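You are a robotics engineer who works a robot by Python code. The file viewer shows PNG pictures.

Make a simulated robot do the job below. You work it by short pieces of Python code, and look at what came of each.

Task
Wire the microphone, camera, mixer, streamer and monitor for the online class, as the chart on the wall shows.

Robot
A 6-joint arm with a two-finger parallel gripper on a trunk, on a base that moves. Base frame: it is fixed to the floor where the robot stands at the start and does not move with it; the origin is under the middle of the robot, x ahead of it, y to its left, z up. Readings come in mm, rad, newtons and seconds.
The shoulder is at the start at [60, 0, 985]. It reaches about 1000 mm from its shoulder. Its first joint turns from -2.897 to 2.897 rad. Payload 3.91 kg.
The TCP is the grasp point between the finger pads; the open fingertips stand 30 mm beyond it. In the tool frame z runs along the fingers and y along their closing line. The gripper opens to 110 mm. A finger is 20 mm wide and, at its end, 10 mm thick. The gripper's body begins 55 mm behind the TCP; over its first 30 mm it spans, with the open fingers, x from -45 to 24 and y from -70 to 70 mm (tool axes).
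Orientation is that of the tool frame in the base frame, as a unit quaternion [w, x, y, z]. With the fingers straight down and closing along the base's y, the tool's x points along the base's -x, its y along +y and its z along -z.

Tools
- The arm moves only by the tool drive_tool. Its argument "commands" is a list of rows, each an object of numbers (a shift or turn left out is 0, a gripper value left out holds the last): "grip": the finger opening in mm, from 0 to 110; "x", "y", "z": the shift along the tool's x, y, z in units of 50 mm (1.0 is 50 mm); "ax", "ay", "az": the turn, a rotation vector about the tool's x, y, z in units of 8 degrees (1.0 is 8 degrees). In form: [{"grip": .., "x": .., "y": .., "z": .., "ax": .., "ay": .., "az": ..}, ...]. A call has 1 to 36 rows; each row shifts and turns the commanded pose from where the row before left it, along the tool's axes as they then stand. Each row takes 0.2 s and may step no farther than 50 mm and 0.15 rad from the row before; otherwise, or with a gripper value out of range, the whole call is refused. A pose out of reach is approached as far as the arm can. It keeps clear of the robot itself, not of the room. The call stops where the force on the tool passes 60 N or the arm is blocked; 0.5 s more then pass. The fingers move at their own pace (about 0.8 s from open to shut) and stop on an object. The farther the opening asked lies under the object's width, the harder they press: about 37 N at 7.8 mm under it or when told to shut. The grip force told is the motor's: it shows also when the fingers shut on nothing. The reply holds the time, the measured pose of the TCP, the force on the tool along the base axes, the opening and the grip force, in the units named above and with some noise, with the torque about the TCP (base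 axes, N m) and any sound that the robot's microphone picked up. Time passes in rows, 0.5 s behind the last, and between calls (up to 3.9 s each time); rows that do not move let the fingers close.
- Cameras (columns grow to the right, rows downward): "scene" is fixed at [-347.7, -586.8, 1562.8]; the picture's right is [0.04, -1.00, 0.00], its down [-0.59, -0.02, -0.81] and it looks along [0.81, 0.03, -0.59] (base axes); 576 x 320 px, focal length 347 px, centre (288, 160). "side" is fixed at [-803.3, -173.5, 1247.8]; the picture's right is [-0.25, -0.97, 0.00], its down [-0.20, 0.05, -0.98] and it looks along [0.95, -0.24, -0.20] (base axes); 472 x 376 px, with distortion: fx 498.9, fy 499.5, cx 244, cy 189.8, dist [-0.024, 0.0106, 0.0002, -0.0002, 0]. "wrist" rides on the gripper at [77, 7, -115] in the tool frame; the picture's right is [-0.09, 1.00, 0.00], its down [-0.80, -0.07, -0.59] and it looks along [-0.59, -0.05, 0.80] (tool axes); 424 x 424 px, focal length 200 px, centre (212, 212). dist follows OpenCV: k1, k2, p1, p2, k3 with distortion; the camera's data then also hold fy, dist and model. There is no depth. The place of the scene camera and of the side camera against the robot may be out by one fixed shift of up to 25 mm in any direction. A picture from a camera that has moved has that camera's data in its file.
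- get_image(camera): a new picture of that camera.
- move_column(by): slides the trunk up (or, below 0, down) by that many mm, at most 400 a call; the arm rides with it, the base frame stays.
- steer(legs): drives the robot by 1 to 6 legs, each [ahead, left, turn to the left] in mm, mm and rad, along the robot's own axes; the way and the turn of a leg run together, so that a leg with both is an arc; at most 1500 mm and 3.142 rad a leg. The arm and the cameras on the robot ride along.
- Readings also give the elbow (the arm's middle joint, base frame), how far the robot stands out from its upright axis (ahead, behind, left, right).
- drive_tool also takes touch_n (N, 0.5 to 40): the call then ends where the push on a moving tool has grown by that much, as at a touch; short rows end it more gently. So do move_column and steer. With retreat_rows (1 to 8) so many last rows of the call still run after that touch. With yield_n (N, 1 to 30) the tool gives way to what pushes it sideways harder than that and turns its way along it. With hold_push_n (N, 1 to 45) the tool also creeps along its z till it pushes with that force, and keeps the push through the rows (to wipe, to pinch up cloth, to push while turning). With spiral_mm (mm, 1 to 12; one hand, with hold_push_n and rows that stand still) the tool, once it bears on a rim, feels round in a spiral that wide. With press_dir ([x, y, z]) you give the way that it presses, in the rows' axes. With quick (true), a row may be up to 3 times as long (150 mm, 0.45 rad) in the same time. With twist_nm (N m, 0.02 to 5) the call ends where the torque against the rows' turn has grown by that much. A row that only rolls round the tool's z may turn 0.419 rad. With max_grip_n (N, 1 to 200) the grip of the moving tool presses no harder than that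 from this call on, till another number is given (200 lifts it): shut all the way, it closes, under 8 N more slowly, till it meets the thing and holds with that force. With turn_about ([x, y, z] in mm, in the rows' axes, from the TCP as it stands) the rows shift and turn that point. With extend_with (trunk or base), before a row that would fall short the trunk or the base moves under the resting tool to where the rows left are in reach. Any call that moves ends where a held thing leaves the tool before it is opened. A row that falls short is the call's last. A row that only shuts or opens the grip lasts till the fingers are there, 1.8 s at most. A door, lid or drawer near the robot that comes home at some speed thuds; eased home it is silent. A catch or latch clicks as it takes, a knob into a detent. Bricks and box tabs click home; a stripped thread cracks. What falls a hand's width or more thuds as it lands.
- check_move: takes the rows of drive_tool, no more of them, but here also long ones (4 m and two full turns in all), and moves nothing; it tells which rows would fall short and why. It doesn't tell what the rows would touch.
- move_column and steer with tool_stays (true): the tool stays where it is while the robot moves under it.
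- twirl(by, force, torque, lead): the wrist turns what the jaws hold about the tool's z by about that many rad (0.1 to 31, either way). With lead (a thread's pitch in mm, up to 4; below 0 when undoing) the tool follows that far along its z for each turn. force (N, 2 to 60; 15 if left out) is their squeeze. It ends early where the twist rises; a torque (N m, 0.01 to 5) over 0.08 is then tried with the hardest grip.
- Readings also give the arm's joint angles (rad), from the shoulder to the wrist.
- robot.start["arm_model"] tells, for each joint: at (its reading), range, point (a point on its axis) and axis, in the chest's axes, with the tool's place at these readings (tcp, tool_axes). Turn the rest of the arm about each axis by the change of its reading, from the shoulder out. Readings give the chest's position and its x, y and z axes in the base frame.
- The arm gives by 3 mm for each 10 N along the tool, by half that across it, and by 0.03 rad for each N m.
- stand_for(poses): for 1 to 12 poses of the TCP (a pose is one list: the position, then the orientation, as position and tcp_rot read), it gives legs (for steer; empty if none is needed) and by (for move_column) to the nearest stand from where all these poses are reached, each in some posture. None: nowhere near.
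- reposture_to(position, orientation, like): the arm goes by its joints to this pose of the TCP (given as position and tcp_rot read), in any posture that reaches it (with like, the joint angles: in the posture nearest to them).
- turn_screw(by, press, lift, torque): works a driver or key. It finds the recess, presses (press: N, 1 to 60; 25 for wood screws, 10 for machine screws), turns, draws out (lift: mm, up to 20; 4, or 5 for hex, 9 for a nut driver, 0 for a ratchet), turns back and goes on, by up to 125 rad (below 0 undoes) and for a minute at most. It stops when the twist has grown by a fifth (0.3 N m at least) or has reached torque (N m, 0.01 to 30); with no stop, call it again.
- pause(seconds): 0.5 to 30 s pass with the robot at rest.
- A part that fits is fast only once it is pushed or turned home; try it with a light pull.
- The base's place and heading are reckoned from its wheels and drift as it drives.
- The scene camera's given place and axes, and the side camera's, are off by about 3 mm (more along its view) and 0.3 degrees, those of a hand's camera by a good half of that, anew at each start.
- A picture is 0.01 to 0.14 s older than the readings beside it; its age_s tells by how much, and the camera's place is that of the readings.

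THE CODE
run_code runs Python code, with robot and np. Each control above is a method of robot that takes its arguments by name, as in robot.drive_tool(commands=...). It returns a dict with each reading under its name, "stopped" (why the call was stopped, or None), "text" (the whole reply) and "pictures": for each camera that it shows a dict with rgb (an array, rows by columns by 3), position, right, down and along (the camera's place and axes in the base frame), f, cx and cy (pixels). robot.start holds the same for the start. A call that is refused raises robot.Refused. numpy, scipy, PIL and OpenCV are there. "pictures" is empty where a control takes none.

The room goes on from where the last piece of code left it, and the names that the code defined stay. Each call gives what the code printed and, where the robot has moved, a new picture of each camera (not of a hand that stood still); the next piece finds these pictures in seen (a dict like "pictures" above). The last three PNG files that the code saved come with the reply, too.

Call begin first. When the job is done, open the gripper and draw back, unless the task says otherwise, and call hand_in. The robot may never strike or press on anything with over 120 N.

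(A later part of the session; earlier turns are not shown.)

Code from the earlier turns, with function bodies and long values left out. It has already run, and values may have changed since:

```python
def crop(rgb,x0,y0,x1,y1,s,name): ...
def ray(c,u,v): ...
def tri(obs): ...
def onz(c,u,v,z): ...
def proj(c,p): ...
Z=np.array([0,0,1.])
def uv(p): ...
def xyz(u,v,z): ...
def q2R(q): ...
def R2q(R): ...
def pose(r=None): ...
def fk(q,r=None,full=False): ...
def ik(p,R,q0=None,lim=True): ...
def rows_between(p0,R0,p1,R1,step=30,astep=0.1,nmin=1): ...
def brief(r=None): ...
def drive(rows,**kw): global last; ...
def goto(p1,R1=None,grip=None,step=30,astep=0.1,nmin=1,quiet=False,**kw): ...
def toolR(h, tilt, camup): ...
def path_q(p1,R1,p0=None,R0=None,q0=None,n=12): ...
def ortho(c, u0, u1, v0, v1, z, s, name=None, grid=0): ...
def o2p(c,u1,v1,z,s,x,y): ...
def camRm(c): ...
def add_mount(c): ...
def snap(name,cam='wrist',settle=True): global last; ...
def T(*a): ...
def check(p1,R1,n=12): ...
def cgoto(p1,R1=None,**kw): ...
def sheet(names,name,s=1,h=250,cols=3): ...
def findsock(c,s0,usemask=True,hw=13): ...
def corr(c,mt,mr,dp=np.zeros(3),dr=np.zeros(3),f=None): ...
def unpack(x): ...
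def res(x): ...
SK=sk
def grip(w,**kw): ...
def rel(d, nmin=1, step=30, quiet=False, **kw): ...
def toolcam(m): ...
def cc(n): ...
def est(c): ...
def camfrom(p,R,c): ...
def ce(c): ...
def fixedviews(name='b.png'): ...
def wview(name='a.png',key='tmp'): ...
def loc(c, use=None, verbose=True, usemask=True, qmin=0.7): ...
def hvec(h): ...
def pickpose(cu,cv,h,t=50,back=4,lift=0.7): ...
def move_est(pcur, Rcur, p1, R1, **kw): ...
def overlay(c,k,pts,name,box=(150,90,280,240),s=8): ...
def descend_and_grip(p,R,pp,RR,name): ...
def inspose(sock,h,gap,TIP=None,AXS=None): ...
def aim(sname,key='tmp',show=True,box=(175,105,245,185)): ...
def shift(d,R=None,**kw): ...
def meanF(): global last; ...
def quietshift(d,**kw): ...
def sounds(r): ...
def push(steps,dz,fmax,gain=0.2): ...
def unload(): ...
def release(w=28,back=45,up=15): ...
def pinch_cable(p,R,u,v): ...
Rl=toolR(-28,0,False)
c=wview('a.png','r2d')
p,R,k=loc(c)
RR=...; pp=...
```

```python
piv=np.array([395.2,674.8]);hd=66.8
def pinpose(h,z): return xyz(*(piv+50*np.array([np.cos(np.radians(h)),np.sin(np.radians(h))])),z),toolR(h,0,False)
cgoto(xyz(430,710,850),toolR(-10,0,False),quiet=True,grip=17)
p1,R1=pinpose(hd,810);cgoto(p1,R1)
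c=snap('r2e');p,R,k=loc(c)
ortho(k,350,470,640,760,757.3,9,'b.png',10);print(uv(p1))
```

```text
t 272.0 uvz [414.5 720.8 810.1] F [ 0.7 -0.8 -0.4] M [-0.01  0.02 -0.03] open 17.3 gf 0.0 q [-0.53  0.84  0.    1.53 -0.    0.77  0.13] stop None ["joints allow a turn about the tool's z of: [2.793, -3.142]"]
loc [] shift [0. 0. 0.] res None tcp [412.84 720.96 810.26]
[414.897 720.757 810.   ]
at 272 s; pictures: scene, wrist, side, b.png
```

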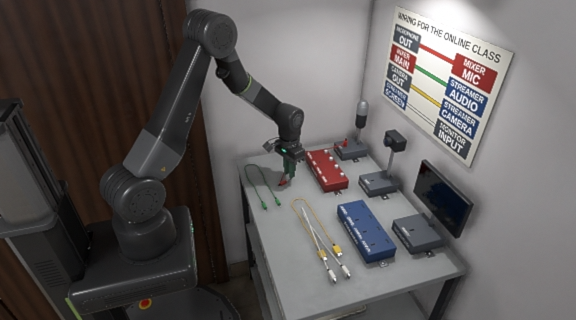

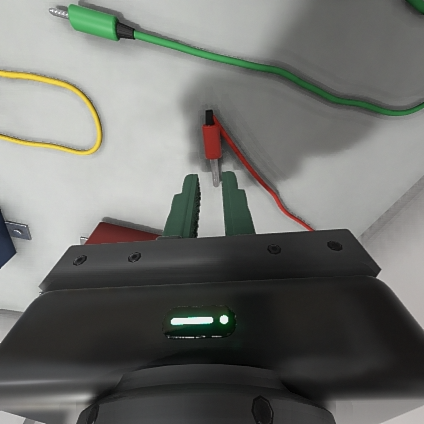

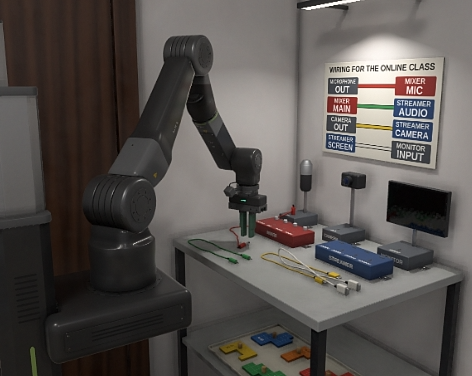

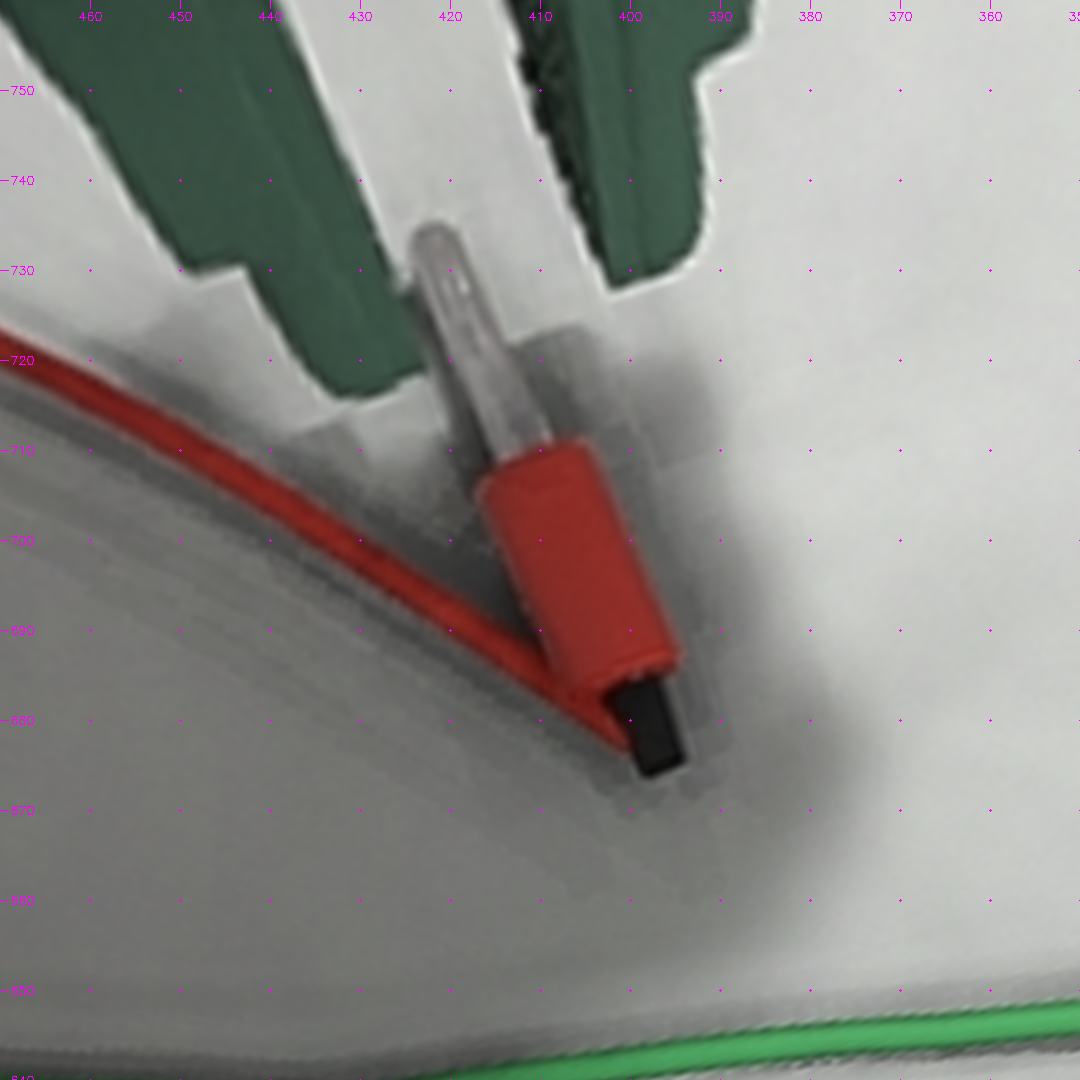

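```python
move_est(p,R,xyz(416.6,722.3,782.3),R1,step=8,touch_n=4)
grip(0,max_grip_n=20);brief()
rel((0,0,1.5),quiet=True)
rows=[]
for h0,h1 in zip(np.linspace(hd,150,17)[:-1],np.linspace(hd,150,17)[1:]):
    rows+=rows_between(*pinpose(h0,784),*pinpose(h1,784))
drive(rows);brief()
rel((0,0,-1.7),quiet=True)
grip(12,max_grip_n=200);last=robot.pause(seconds=1);c=snap('r2f')
grip(22);last=robot.pause(seconds=1);c=wview('a.png','r2g')
```

```text
t 274.0 uvz [417.9 722.1 783. ] F [-0.6 -0.2  0.4] M [0.   0.02 0.  ] open 17.3 gf 0.1 q [-0.54  0.9   0.    1.52 -0.    0.72  0.13] stop None ["joints allow a turn about the tool's z of: [2.793, -3.142]"]
t 275.0 uvz [416.8 723.8 783.1] F [-0.2  0.3 -0.3] M [ 0.03 -0.04 -0.02] open 5.0 gf 28.7 q [-0.54  0.9   0.    1.52  0.    0.72  0.12] stop None ['mean force: [-0.01, -0.1, -0.07]', "joints allow a turn about the tool's z of: [2.793, -3.142]"]
t 279.3 uvz [354.9 702.3 784.8] F [-0.1  0.3 -0.1] M [-0.04  0.01 -0.04] open 5.0 gf 19.1 q [-0.44  0.84  0.    1.66  0.    0.64  1.48] stop None ["joints allow a turn about the tool's z of: [1.396, -4.363]"]
at 284 s; pictures: scene, wrist, side, a.png
```

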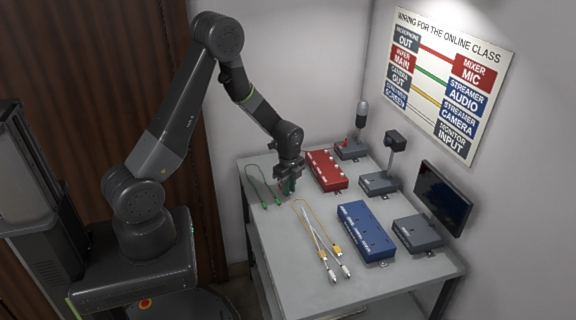

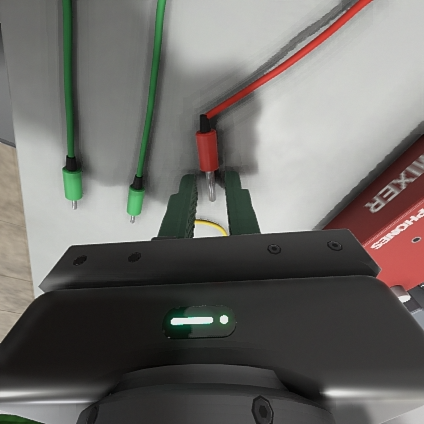

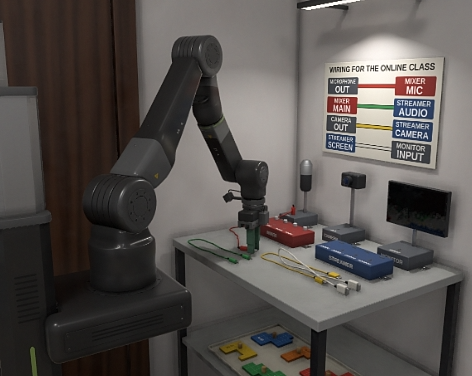

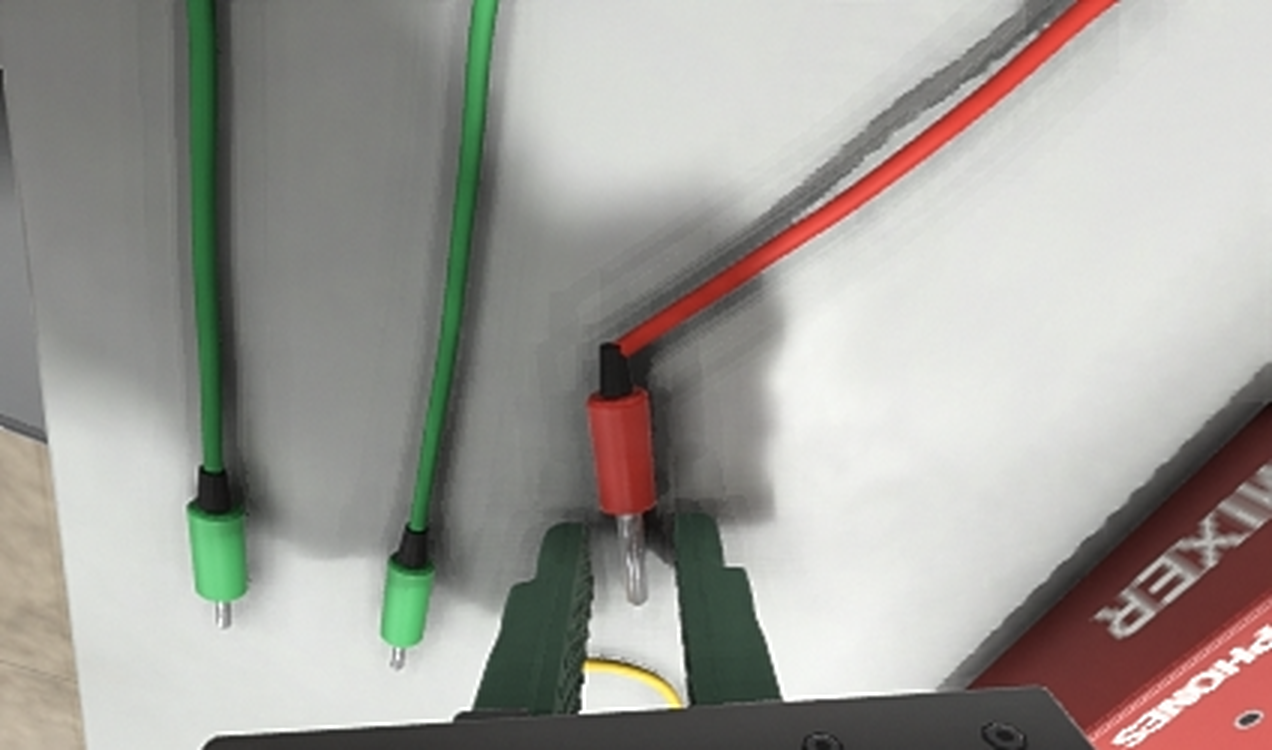

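```python
rel((0,0,70),step=15,quiet=True)
cgoto(xyz(370,700,860),toolR(60,0,False),quiet=True)
cgoto(xyz(390,685,850),toolR(150,10,True),quiet=True,grip=30)
pp,RR=pickpose(376.5,687.5,150);print(check(pp+25*Z,RR))
cgoto(pp+25*Z,RR,step=15)
c=wview('a.png','r2h');p,R,k=loc(c)
ortho(k,320,420,655,735,757.3,12,'b.png',10);
```

```text
(np.True_, 0.1, array([-0.81,  0.97,  0.  ,  1.79, -1.04,  1.02, -0.42]), 'maxu', np.float64(530.0), 'maxv', np.float64(670.0), 'minz', np.float64(890.0))
t 294.8 uvz [394.7 677.6 802.6] F [ 0.3 -0.4 -0.1] M [-0.02 -0.01 -0.03] open 30.1 gf 0.0 q [-0.81  0.97  0.    1.8  -1.05  1.02 -0.4 ] stop None ["joints allow a turn about the tool's z of: [3.316, -2.443]"]
loc ['MAIN', 'PHONES'] shift [-1.95  0.18  0.07] res 0.07 tcp [391.7  676.73 802.52]
at 295 s; pictures: scene, wrist, side, a.png, b.png
```

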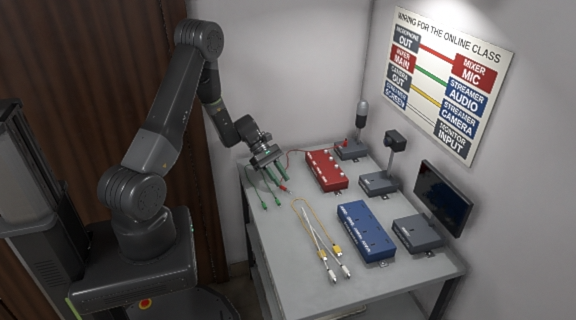

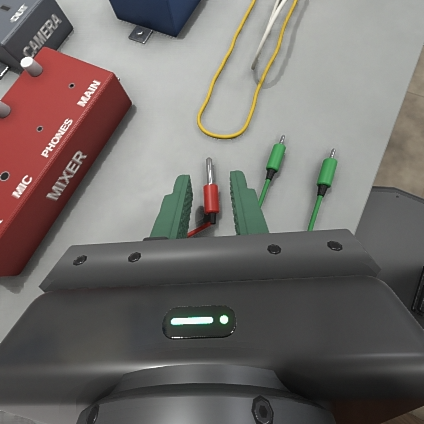

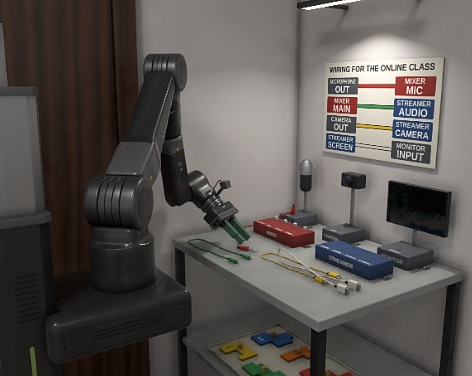

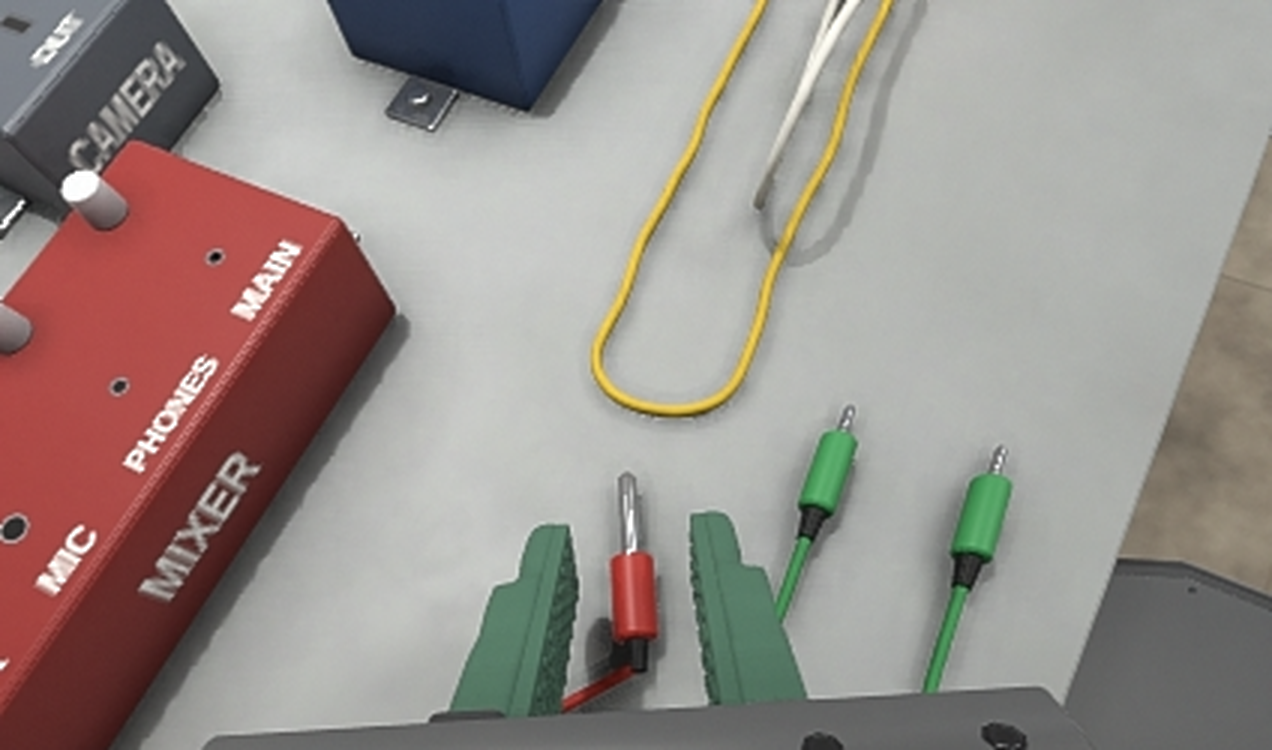

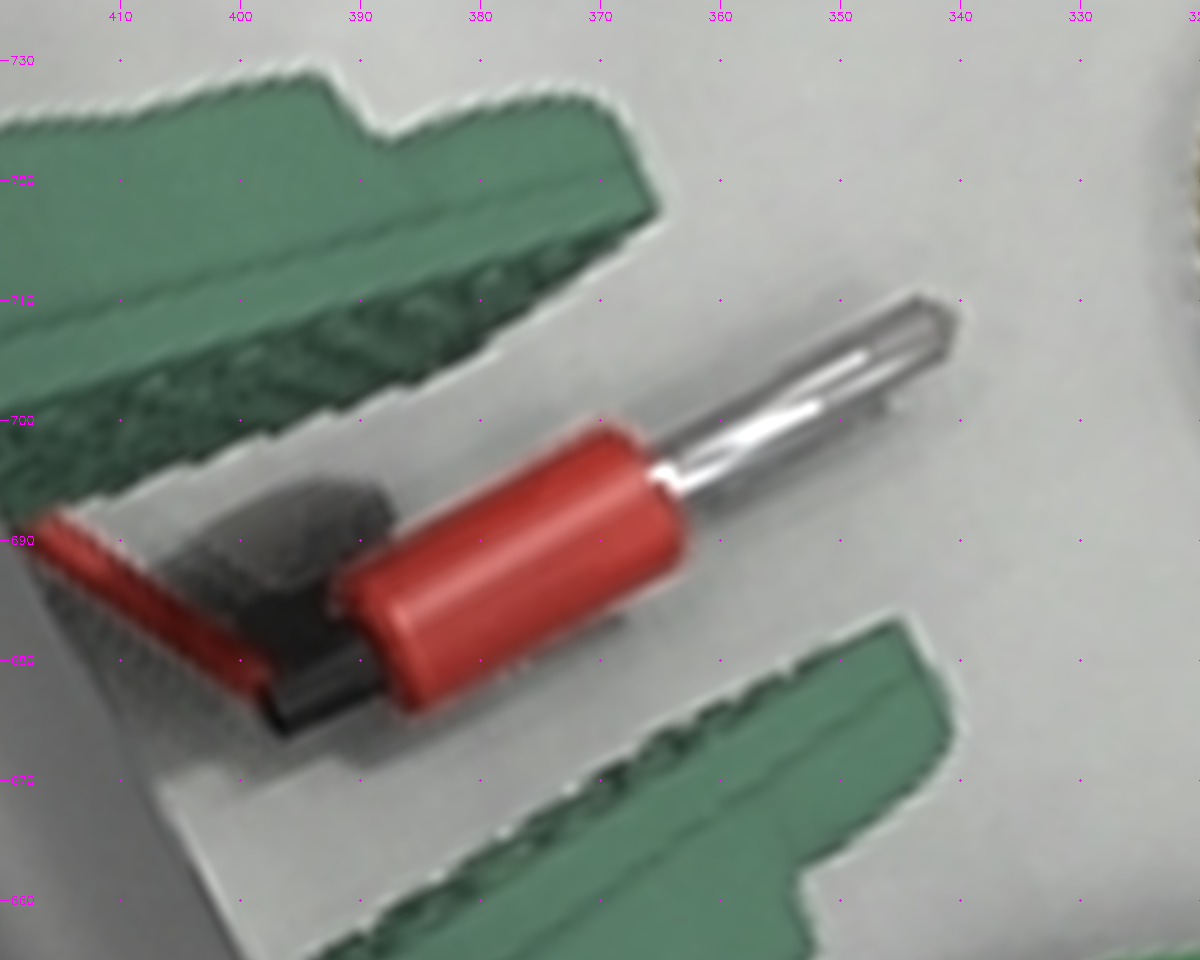

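```python
pp,RR=pickpose(377.5,687.6,150.2)
c,p,R,k=descend_and_grip(p,R,pp,RR,'r2')
ortho(k,320,420,655,735,757.3,12,'b.png',10);
```

```text
t 296.2 uvz [398.3 677.8 784.3] F [ 0.1  0.  -0.1] M [ 0.03 -0.   -0.02] open 30.1 gf 0.0 q [-0.82  1.02  0.    1.78 -1.05  1.01 -0.4 ] stop None ["joints allow a turn about the tool's z of: [3.316, -2.618]"]
t 299.6 uvz [397.8 678.7 777.5] F [-0.1  0.2  0.2] M [-0.03  0.01  0.  ] open 30.1 gf 0.1 q [-0.82  1.03  0.    1.78 -1.05  1.   -0.39] stop stopped in row 14: the force on the tool changed by as much as was asked; the commanded pose now lies on the row's line, as far along as the tool got ["joints allow a turn about the tool's z of: [3.316, -2.618]", "stopped in row 14: the force on the tool changed by as much as was asked; the commanded pose now lies on the row's line, as far along as the tool got"]
loc ['MAIN'] shift [-1.44 -0.44  0.12] res 0.01 tcp [396.05 677.09 777.65]
loc ['MAIN'] shift [-1.47 -0.47  0.09] res 0.01 tcp [395.98 677.05 777.62]
t 301.6 uvz [397.9 678.2 777.8] F [-0.2 -0.8  0.7] M [0.01 0.   0.03] open 12.6 gf 37.7 q [-0.82  1.03  0.    1.78 -1.05  1.   -0.39] stop None ['mean force: [0.31, -0.04, -0.11]', "joints allow a turn about the tool's z of: [3.316, -2.618]"]
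loc ['MAIN'] shift [-1.54 -0.55 -0.01] res 0.01 tcp [396.09 676.46 777.83]
at 302 s; pictures: scene, wrist, side, b.png
```

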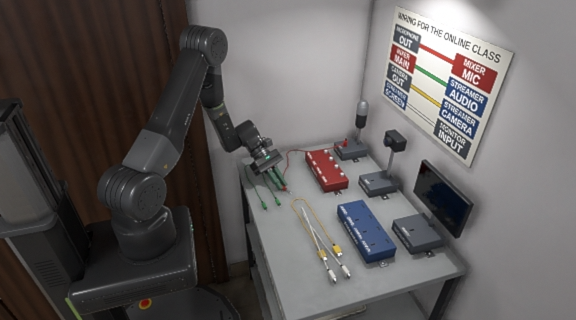

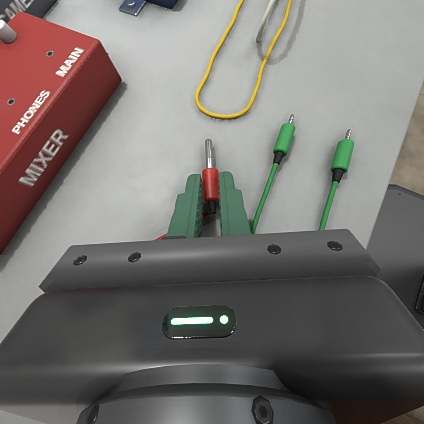

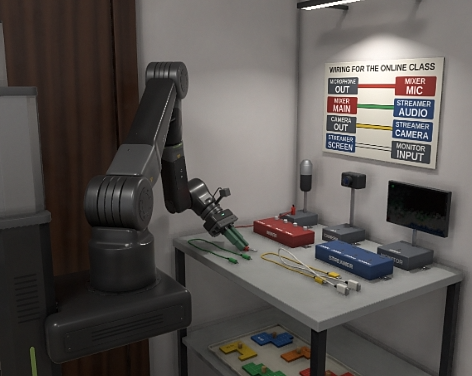

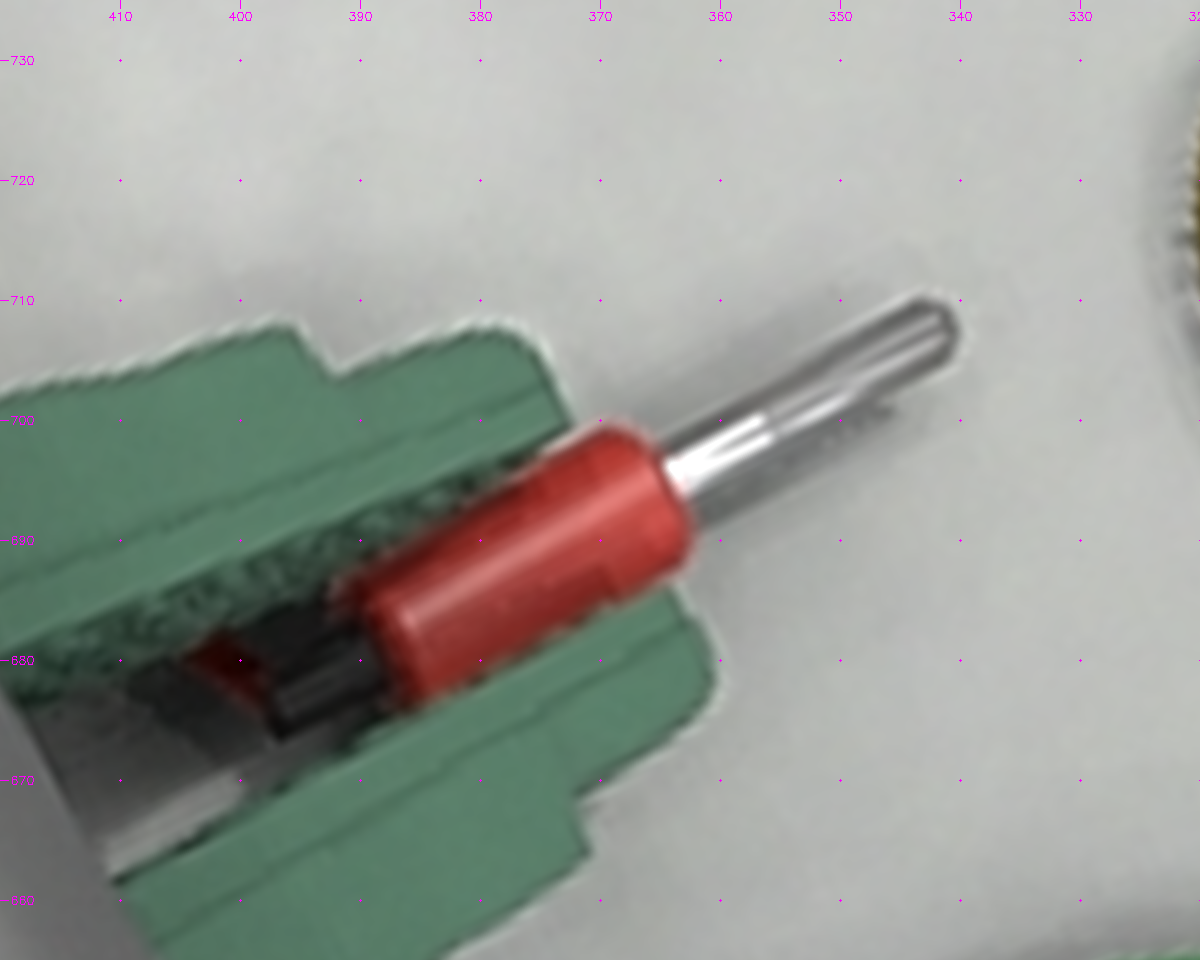

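```python
TIP=R.T@(xyz(340.2,708.5,757.3)-p);AXS=R.T@hvec(150.2);print(TIP,AXS)
rel((0,0,60),step=12,quiet=True)
cgoto(xyz(410,740,900),toolR(170,0,True),step=15,quiet=True)
pi_,Ri=inspose(SK['MIC'],20,25);print(check(pi_+15*Z,Ri))
cgoto(pi_+xyz(-10,-10,15),Ri,step=15,quiet=True)
cgoto(pi_,Ri,step=10)
wview();d,p,R=aim('MIC');fixedviews()
```

```text
[25.812 -0.077 62.493] [0.644 0.002 0.765]
(np.True_, 0.08, array([-0.24,  0.82,  0.  ,  1.26,  0.83,  0.82, -1.51]), 'maxu', np.float64(403.0), 'maxv', np.float64(811.0), 'minz', np.float64(998.0))
t 309.5 uvz [423.7 839.2 880.2] F [ 0.6 -0.6  0.9] M [ 0.01  0.01 -0.01] open 12.6 gf 36.8 q [-0.24  0.84  0.    1.27  0.85  0.8  -1.53] stop None ["joints allow a turn about the tool's z of: [4.538, -1.396]"]
sock seen [-0.08  0.    0.  ] q 0.81 tip [440.32 845.62 814.66] d [  2.4    2.64 -24.36] axis [-0.003 -0.006 -1.   ] yaxis [ 0.341 -0.94   0.003]
at 311 s; pictures: scene, wrist, side, a.png, c.png, b.png
```

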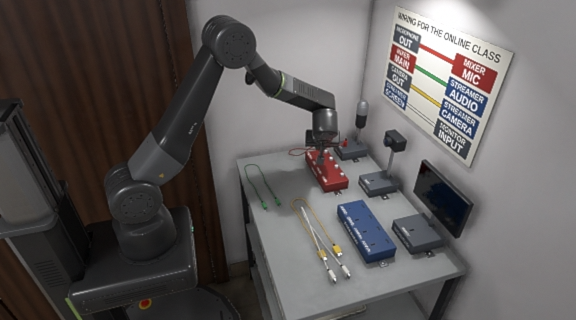

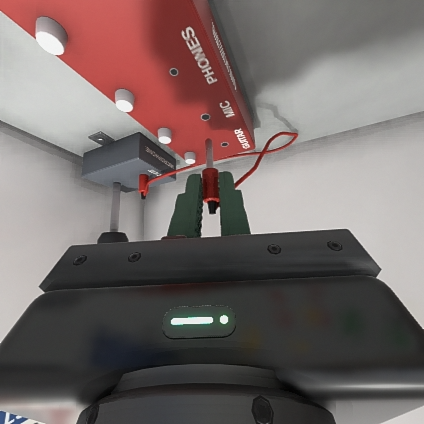

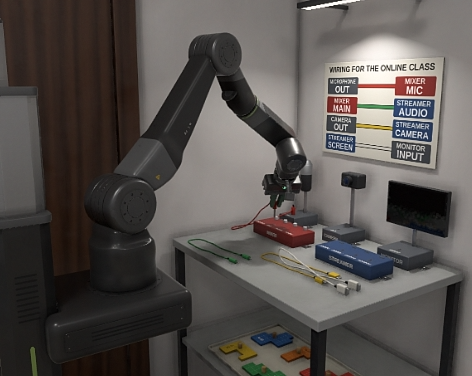

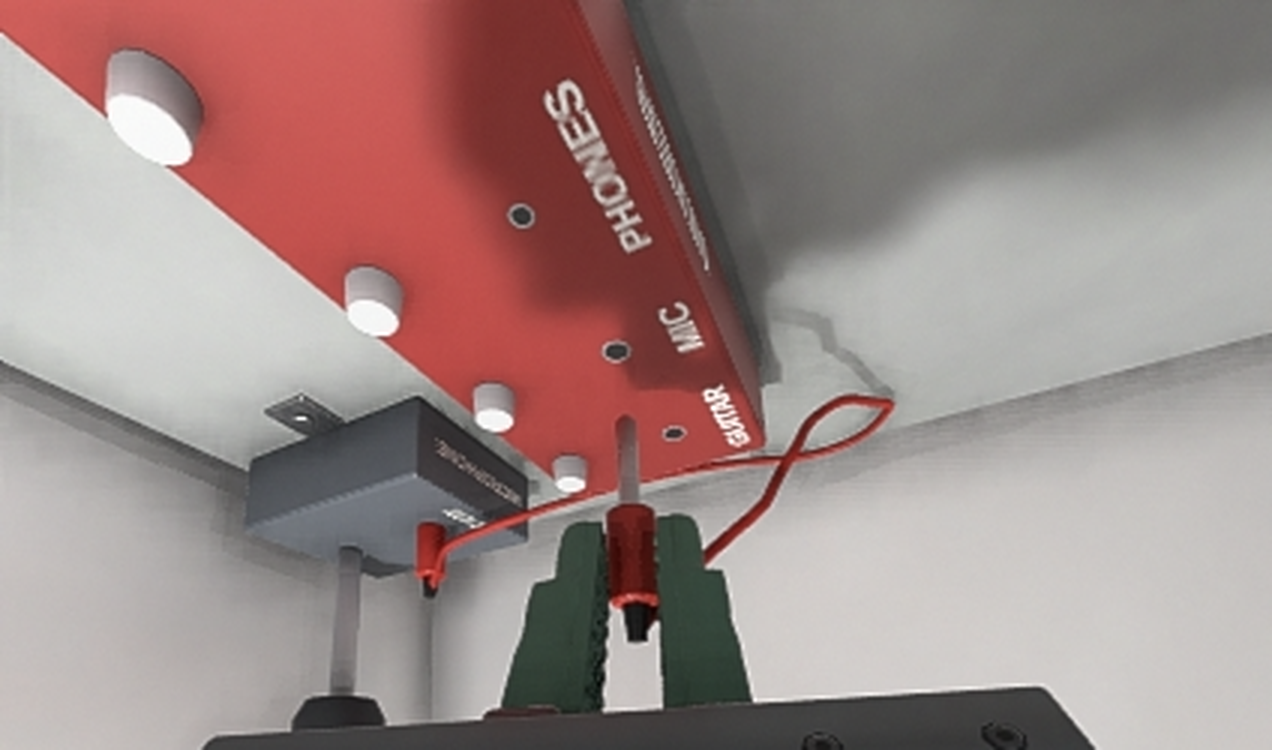

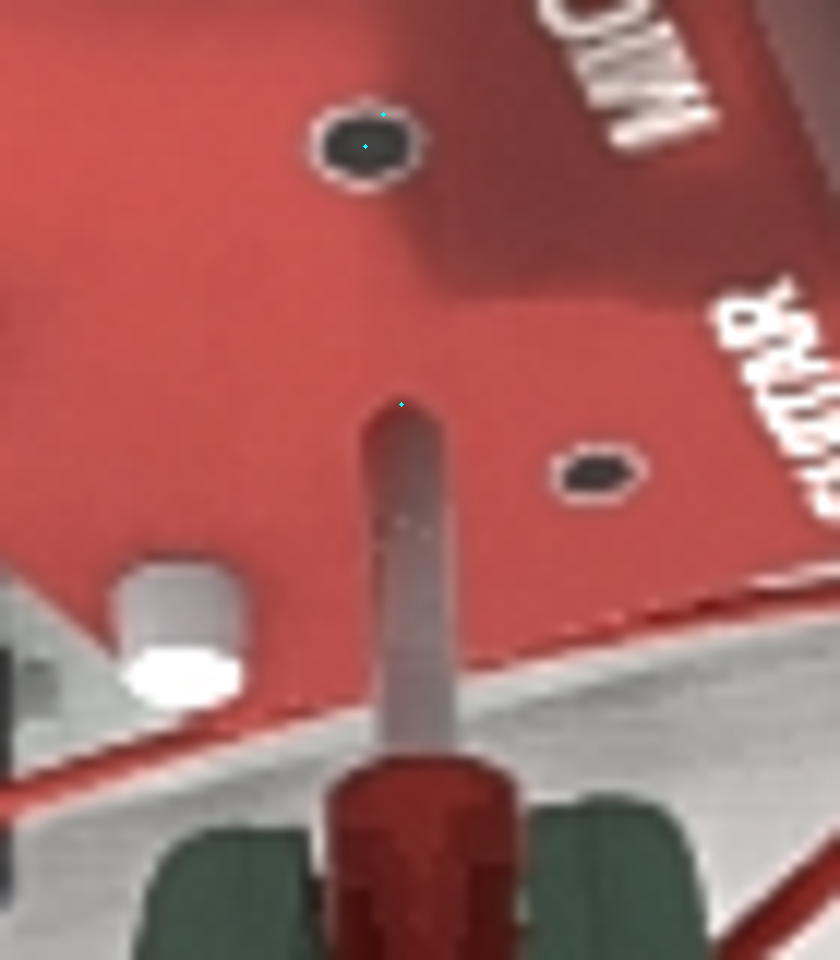

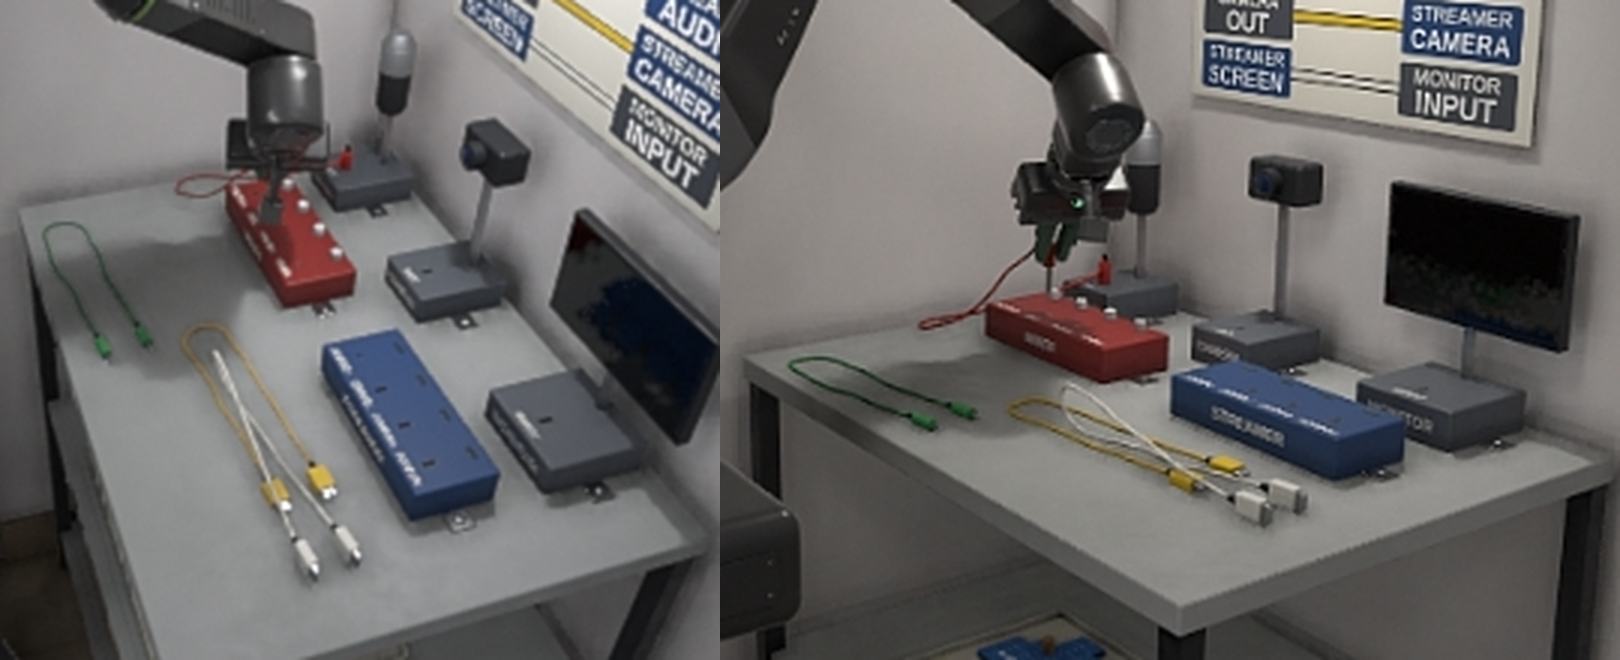

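```python
shift([d[0],d[1],d[2]+7],R,step=6)
d,p,R=aim('MIC');b=-0.6*uv(hvec(20));shift([d[0]+b[0],d[1]+b[1],d[2]+3],R,step=3)
shift([0,0,-11],R,nmin=11,touch_n=6)
print(meanF());d,p,R=aim('MIC')
```

```text
t 311.5 uvz [425.7 841.4 861.8] F [ 0.3 -0.  -0.5] M [-0.04 -0.    0.01] open 12.6 gf 37.1 q [-0.24  0.88  0.    1.27  0.87  0.78 -1.56] stop None ["joints allow a turn about the tool's z of: [4.538, -1.396]"]
sock seen [0.   0.08 0.  ] q 0.8 tip [443.02 847.46 796.57] d [-0.22  0.89 -6.27] axis [-0.002 -0.005 -1.   ] yaxis [ 0.341 -0.94   0.002]
t 312.7 uvz [423.5 843.5 859.6] F [-0.1  0.4 -0.8] M [-0.03  0.01  0.03] open 12.6 gf 36.9 q [-0.23  0.88  0.    1.26  0.87  0.78 -1.57] stop None ["joints allow a turn about the tool's z of: [4.538, -1.396]"]
t 315.2 uvz [425.9 842.9 848.3] F [ 1.5 -1.6  0.6] M [0.1  0.04 0.05] open 12.6 gf 37.1 q [-0.23  0.9   0.    1.26  0.88  0.78 -1.58] stop None ["joints allow a turn about the tool's z of: [4.538, -1.396]"]
[-0.029 -2.207 -0.58 ]
sock seen [0.17 0.08 0.  ] q 0.64 tip [443.12 848.72 783.22] d [-0.16 -0.37  7.09] axis [-0.003 -0.009 -1.   ] yaxis [ 0.34  -0.94   0.006]
at 317 s; pictures: scene, wrist, side, c.png
```

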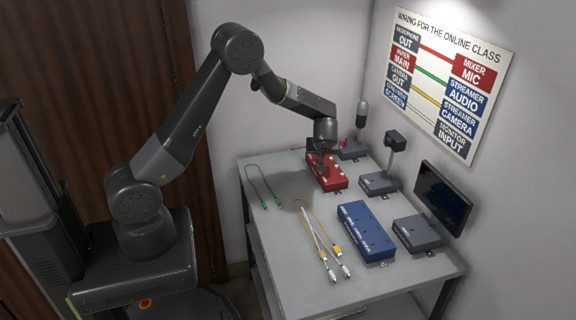

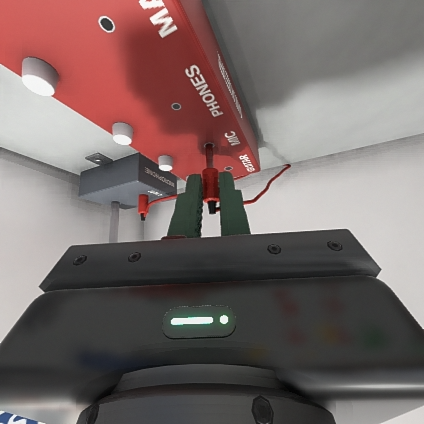

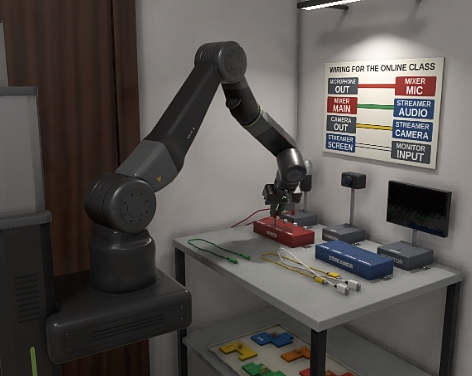

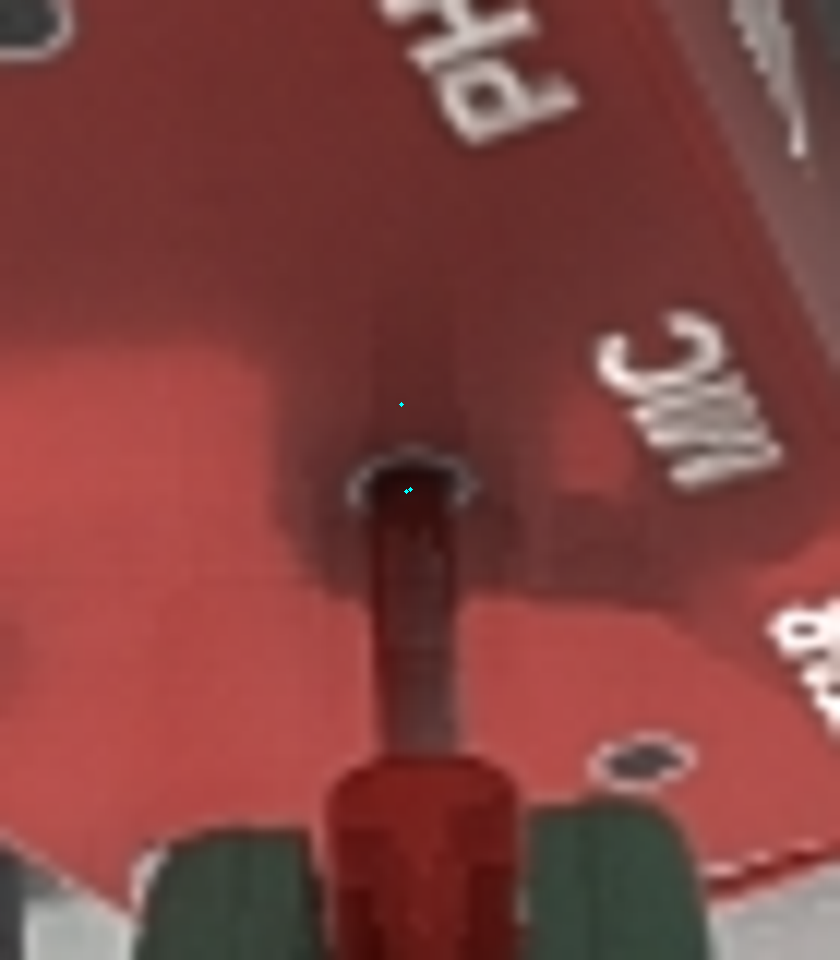

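```python
push(4,4,12);push(11,2,14)
d,p,R=aim('MIC')
```

```text
0 tip [444.9 848.3 779.2] F [ 1.4 -0.1  0.4] M [-0.    0.11  0.05] [] None
1 tip [444.5 849.8 777.9] F [ 1.5 -0.2  3.7] M [0.02 0.15 0.  ] [] None
2 tip [444.7 849.5 774.2] F [ 2.1 -1.4  2.4] M [0.06 0.14 0.05] [] None
3 tip [444.2 849.4 770.8] F [-0.4 -1.3  6.5] M [0.03 0.11 0.05] [] None
0 tip [445.9 849.  770.9] F [ 0.3 -1.8  9.3] M [0.02 0.24 0.06] [] None
1 tip [446.  848.3 767.6] F [ 1.5 -1.1  7.7] M [-0.05  0.24 -0.01] [] None
2 tip [444.8 850.1 763.8] F [ 1.5 -0.9  8. ] M [0.01 0.23 0.02] [] None
3 tip [443.9 849.4 763.1] F [-0.7  0.6  8. ] M [-0.07  0.12 -0.03] [] None
4 tip [444.7 849.  760.3] F [1.3 1.7 7.9] M [-0.16  0.21  0.01] ['heard: snap'] None
5 tip [444.7 849.  759.9] F [-0.7  0.4 10.1] M [-0.09  0.19  0.02] [] None
6 tip [444.8 849.  759.9] F [-0.1  0.1 14.1] M [-0.14  0.25  0.01] [] None
sock seen [0.83 0.42 0.  ] q 0.52 tip [442.91 848.43 759.41] d [ 0.73  0.25 30.9 ] axis [ 0.006  0.004 -1.   ] yaxis [ 0.343 -0.939 -0.003]
at 342 s; pictures: scene, wrist, side, c.png
```

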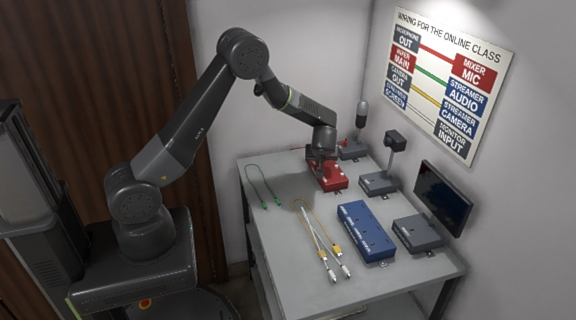

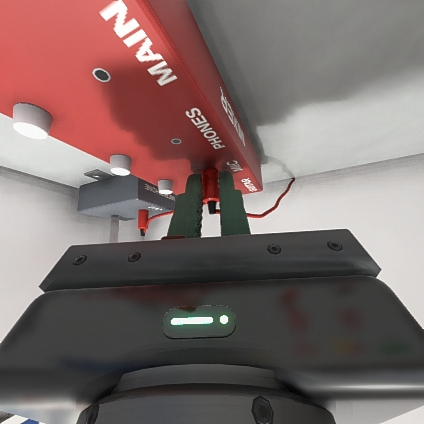

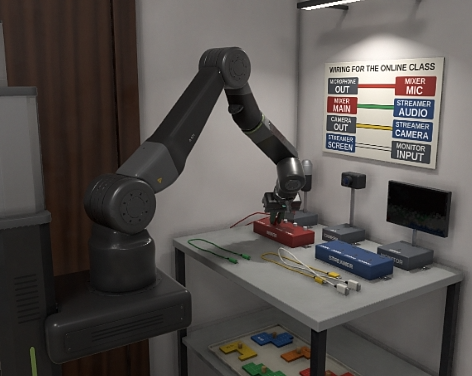

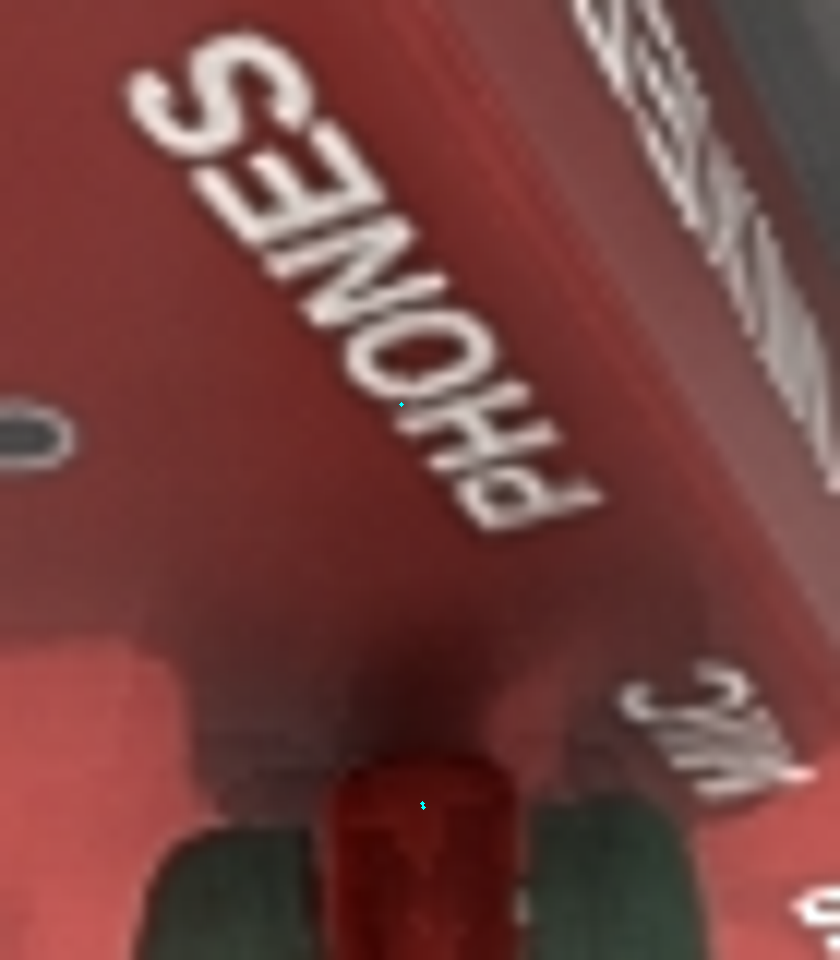

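```python
release();c=wview('a.png','r2done')
cgoto(xyz(300,780,920),toolR(0,0,False),step=25,quiet=True)
cgoto(xyz(60,715,880),toolR(175,15,True),step=25,quiet=True,grip=70)
cgoto(xyz(45,715,845),toolR(175,25,True),step=25)
c=wview('c.png','w1a');p,R,k=loc(c)
ortho(k,-50,110,660,780,769,8,'b.png',10);
```

```text
unloaded [-2.1  0.8 -0.9]
t 353.6 uvz [397.2 833.4 874.3] F [-0.1 -0.  -0.2] M [ 0.01  0.   -0.01] open 28.6 gf 0.1 q [-0.19  0.84  0.    1.3   0.86  0.82 -1.59] stop None ["joints allow a turn about the tool's z of: [4.538, -1.396]"]
t 360.4 uvz [ 46.  715.2 845. ] F [-0.1 -0.6 -1.1] M [-0.02  0.    0.04] open 70.3 gf 0.1 q [ 0.07  0.76  0.    1.78 -0.75  0.67 -1.12] stop None ["joints allow a turn about the tool's z of: [4.014, -1.92]"]
loc ['SCREEN'] shift [ 0.07 -1.77 -0.9 ] res 0.02 tcp [ 43.91 712.86 844.87]
at 361 s; pictures: scene, wrist, side, a.png, c.png, b.png
```

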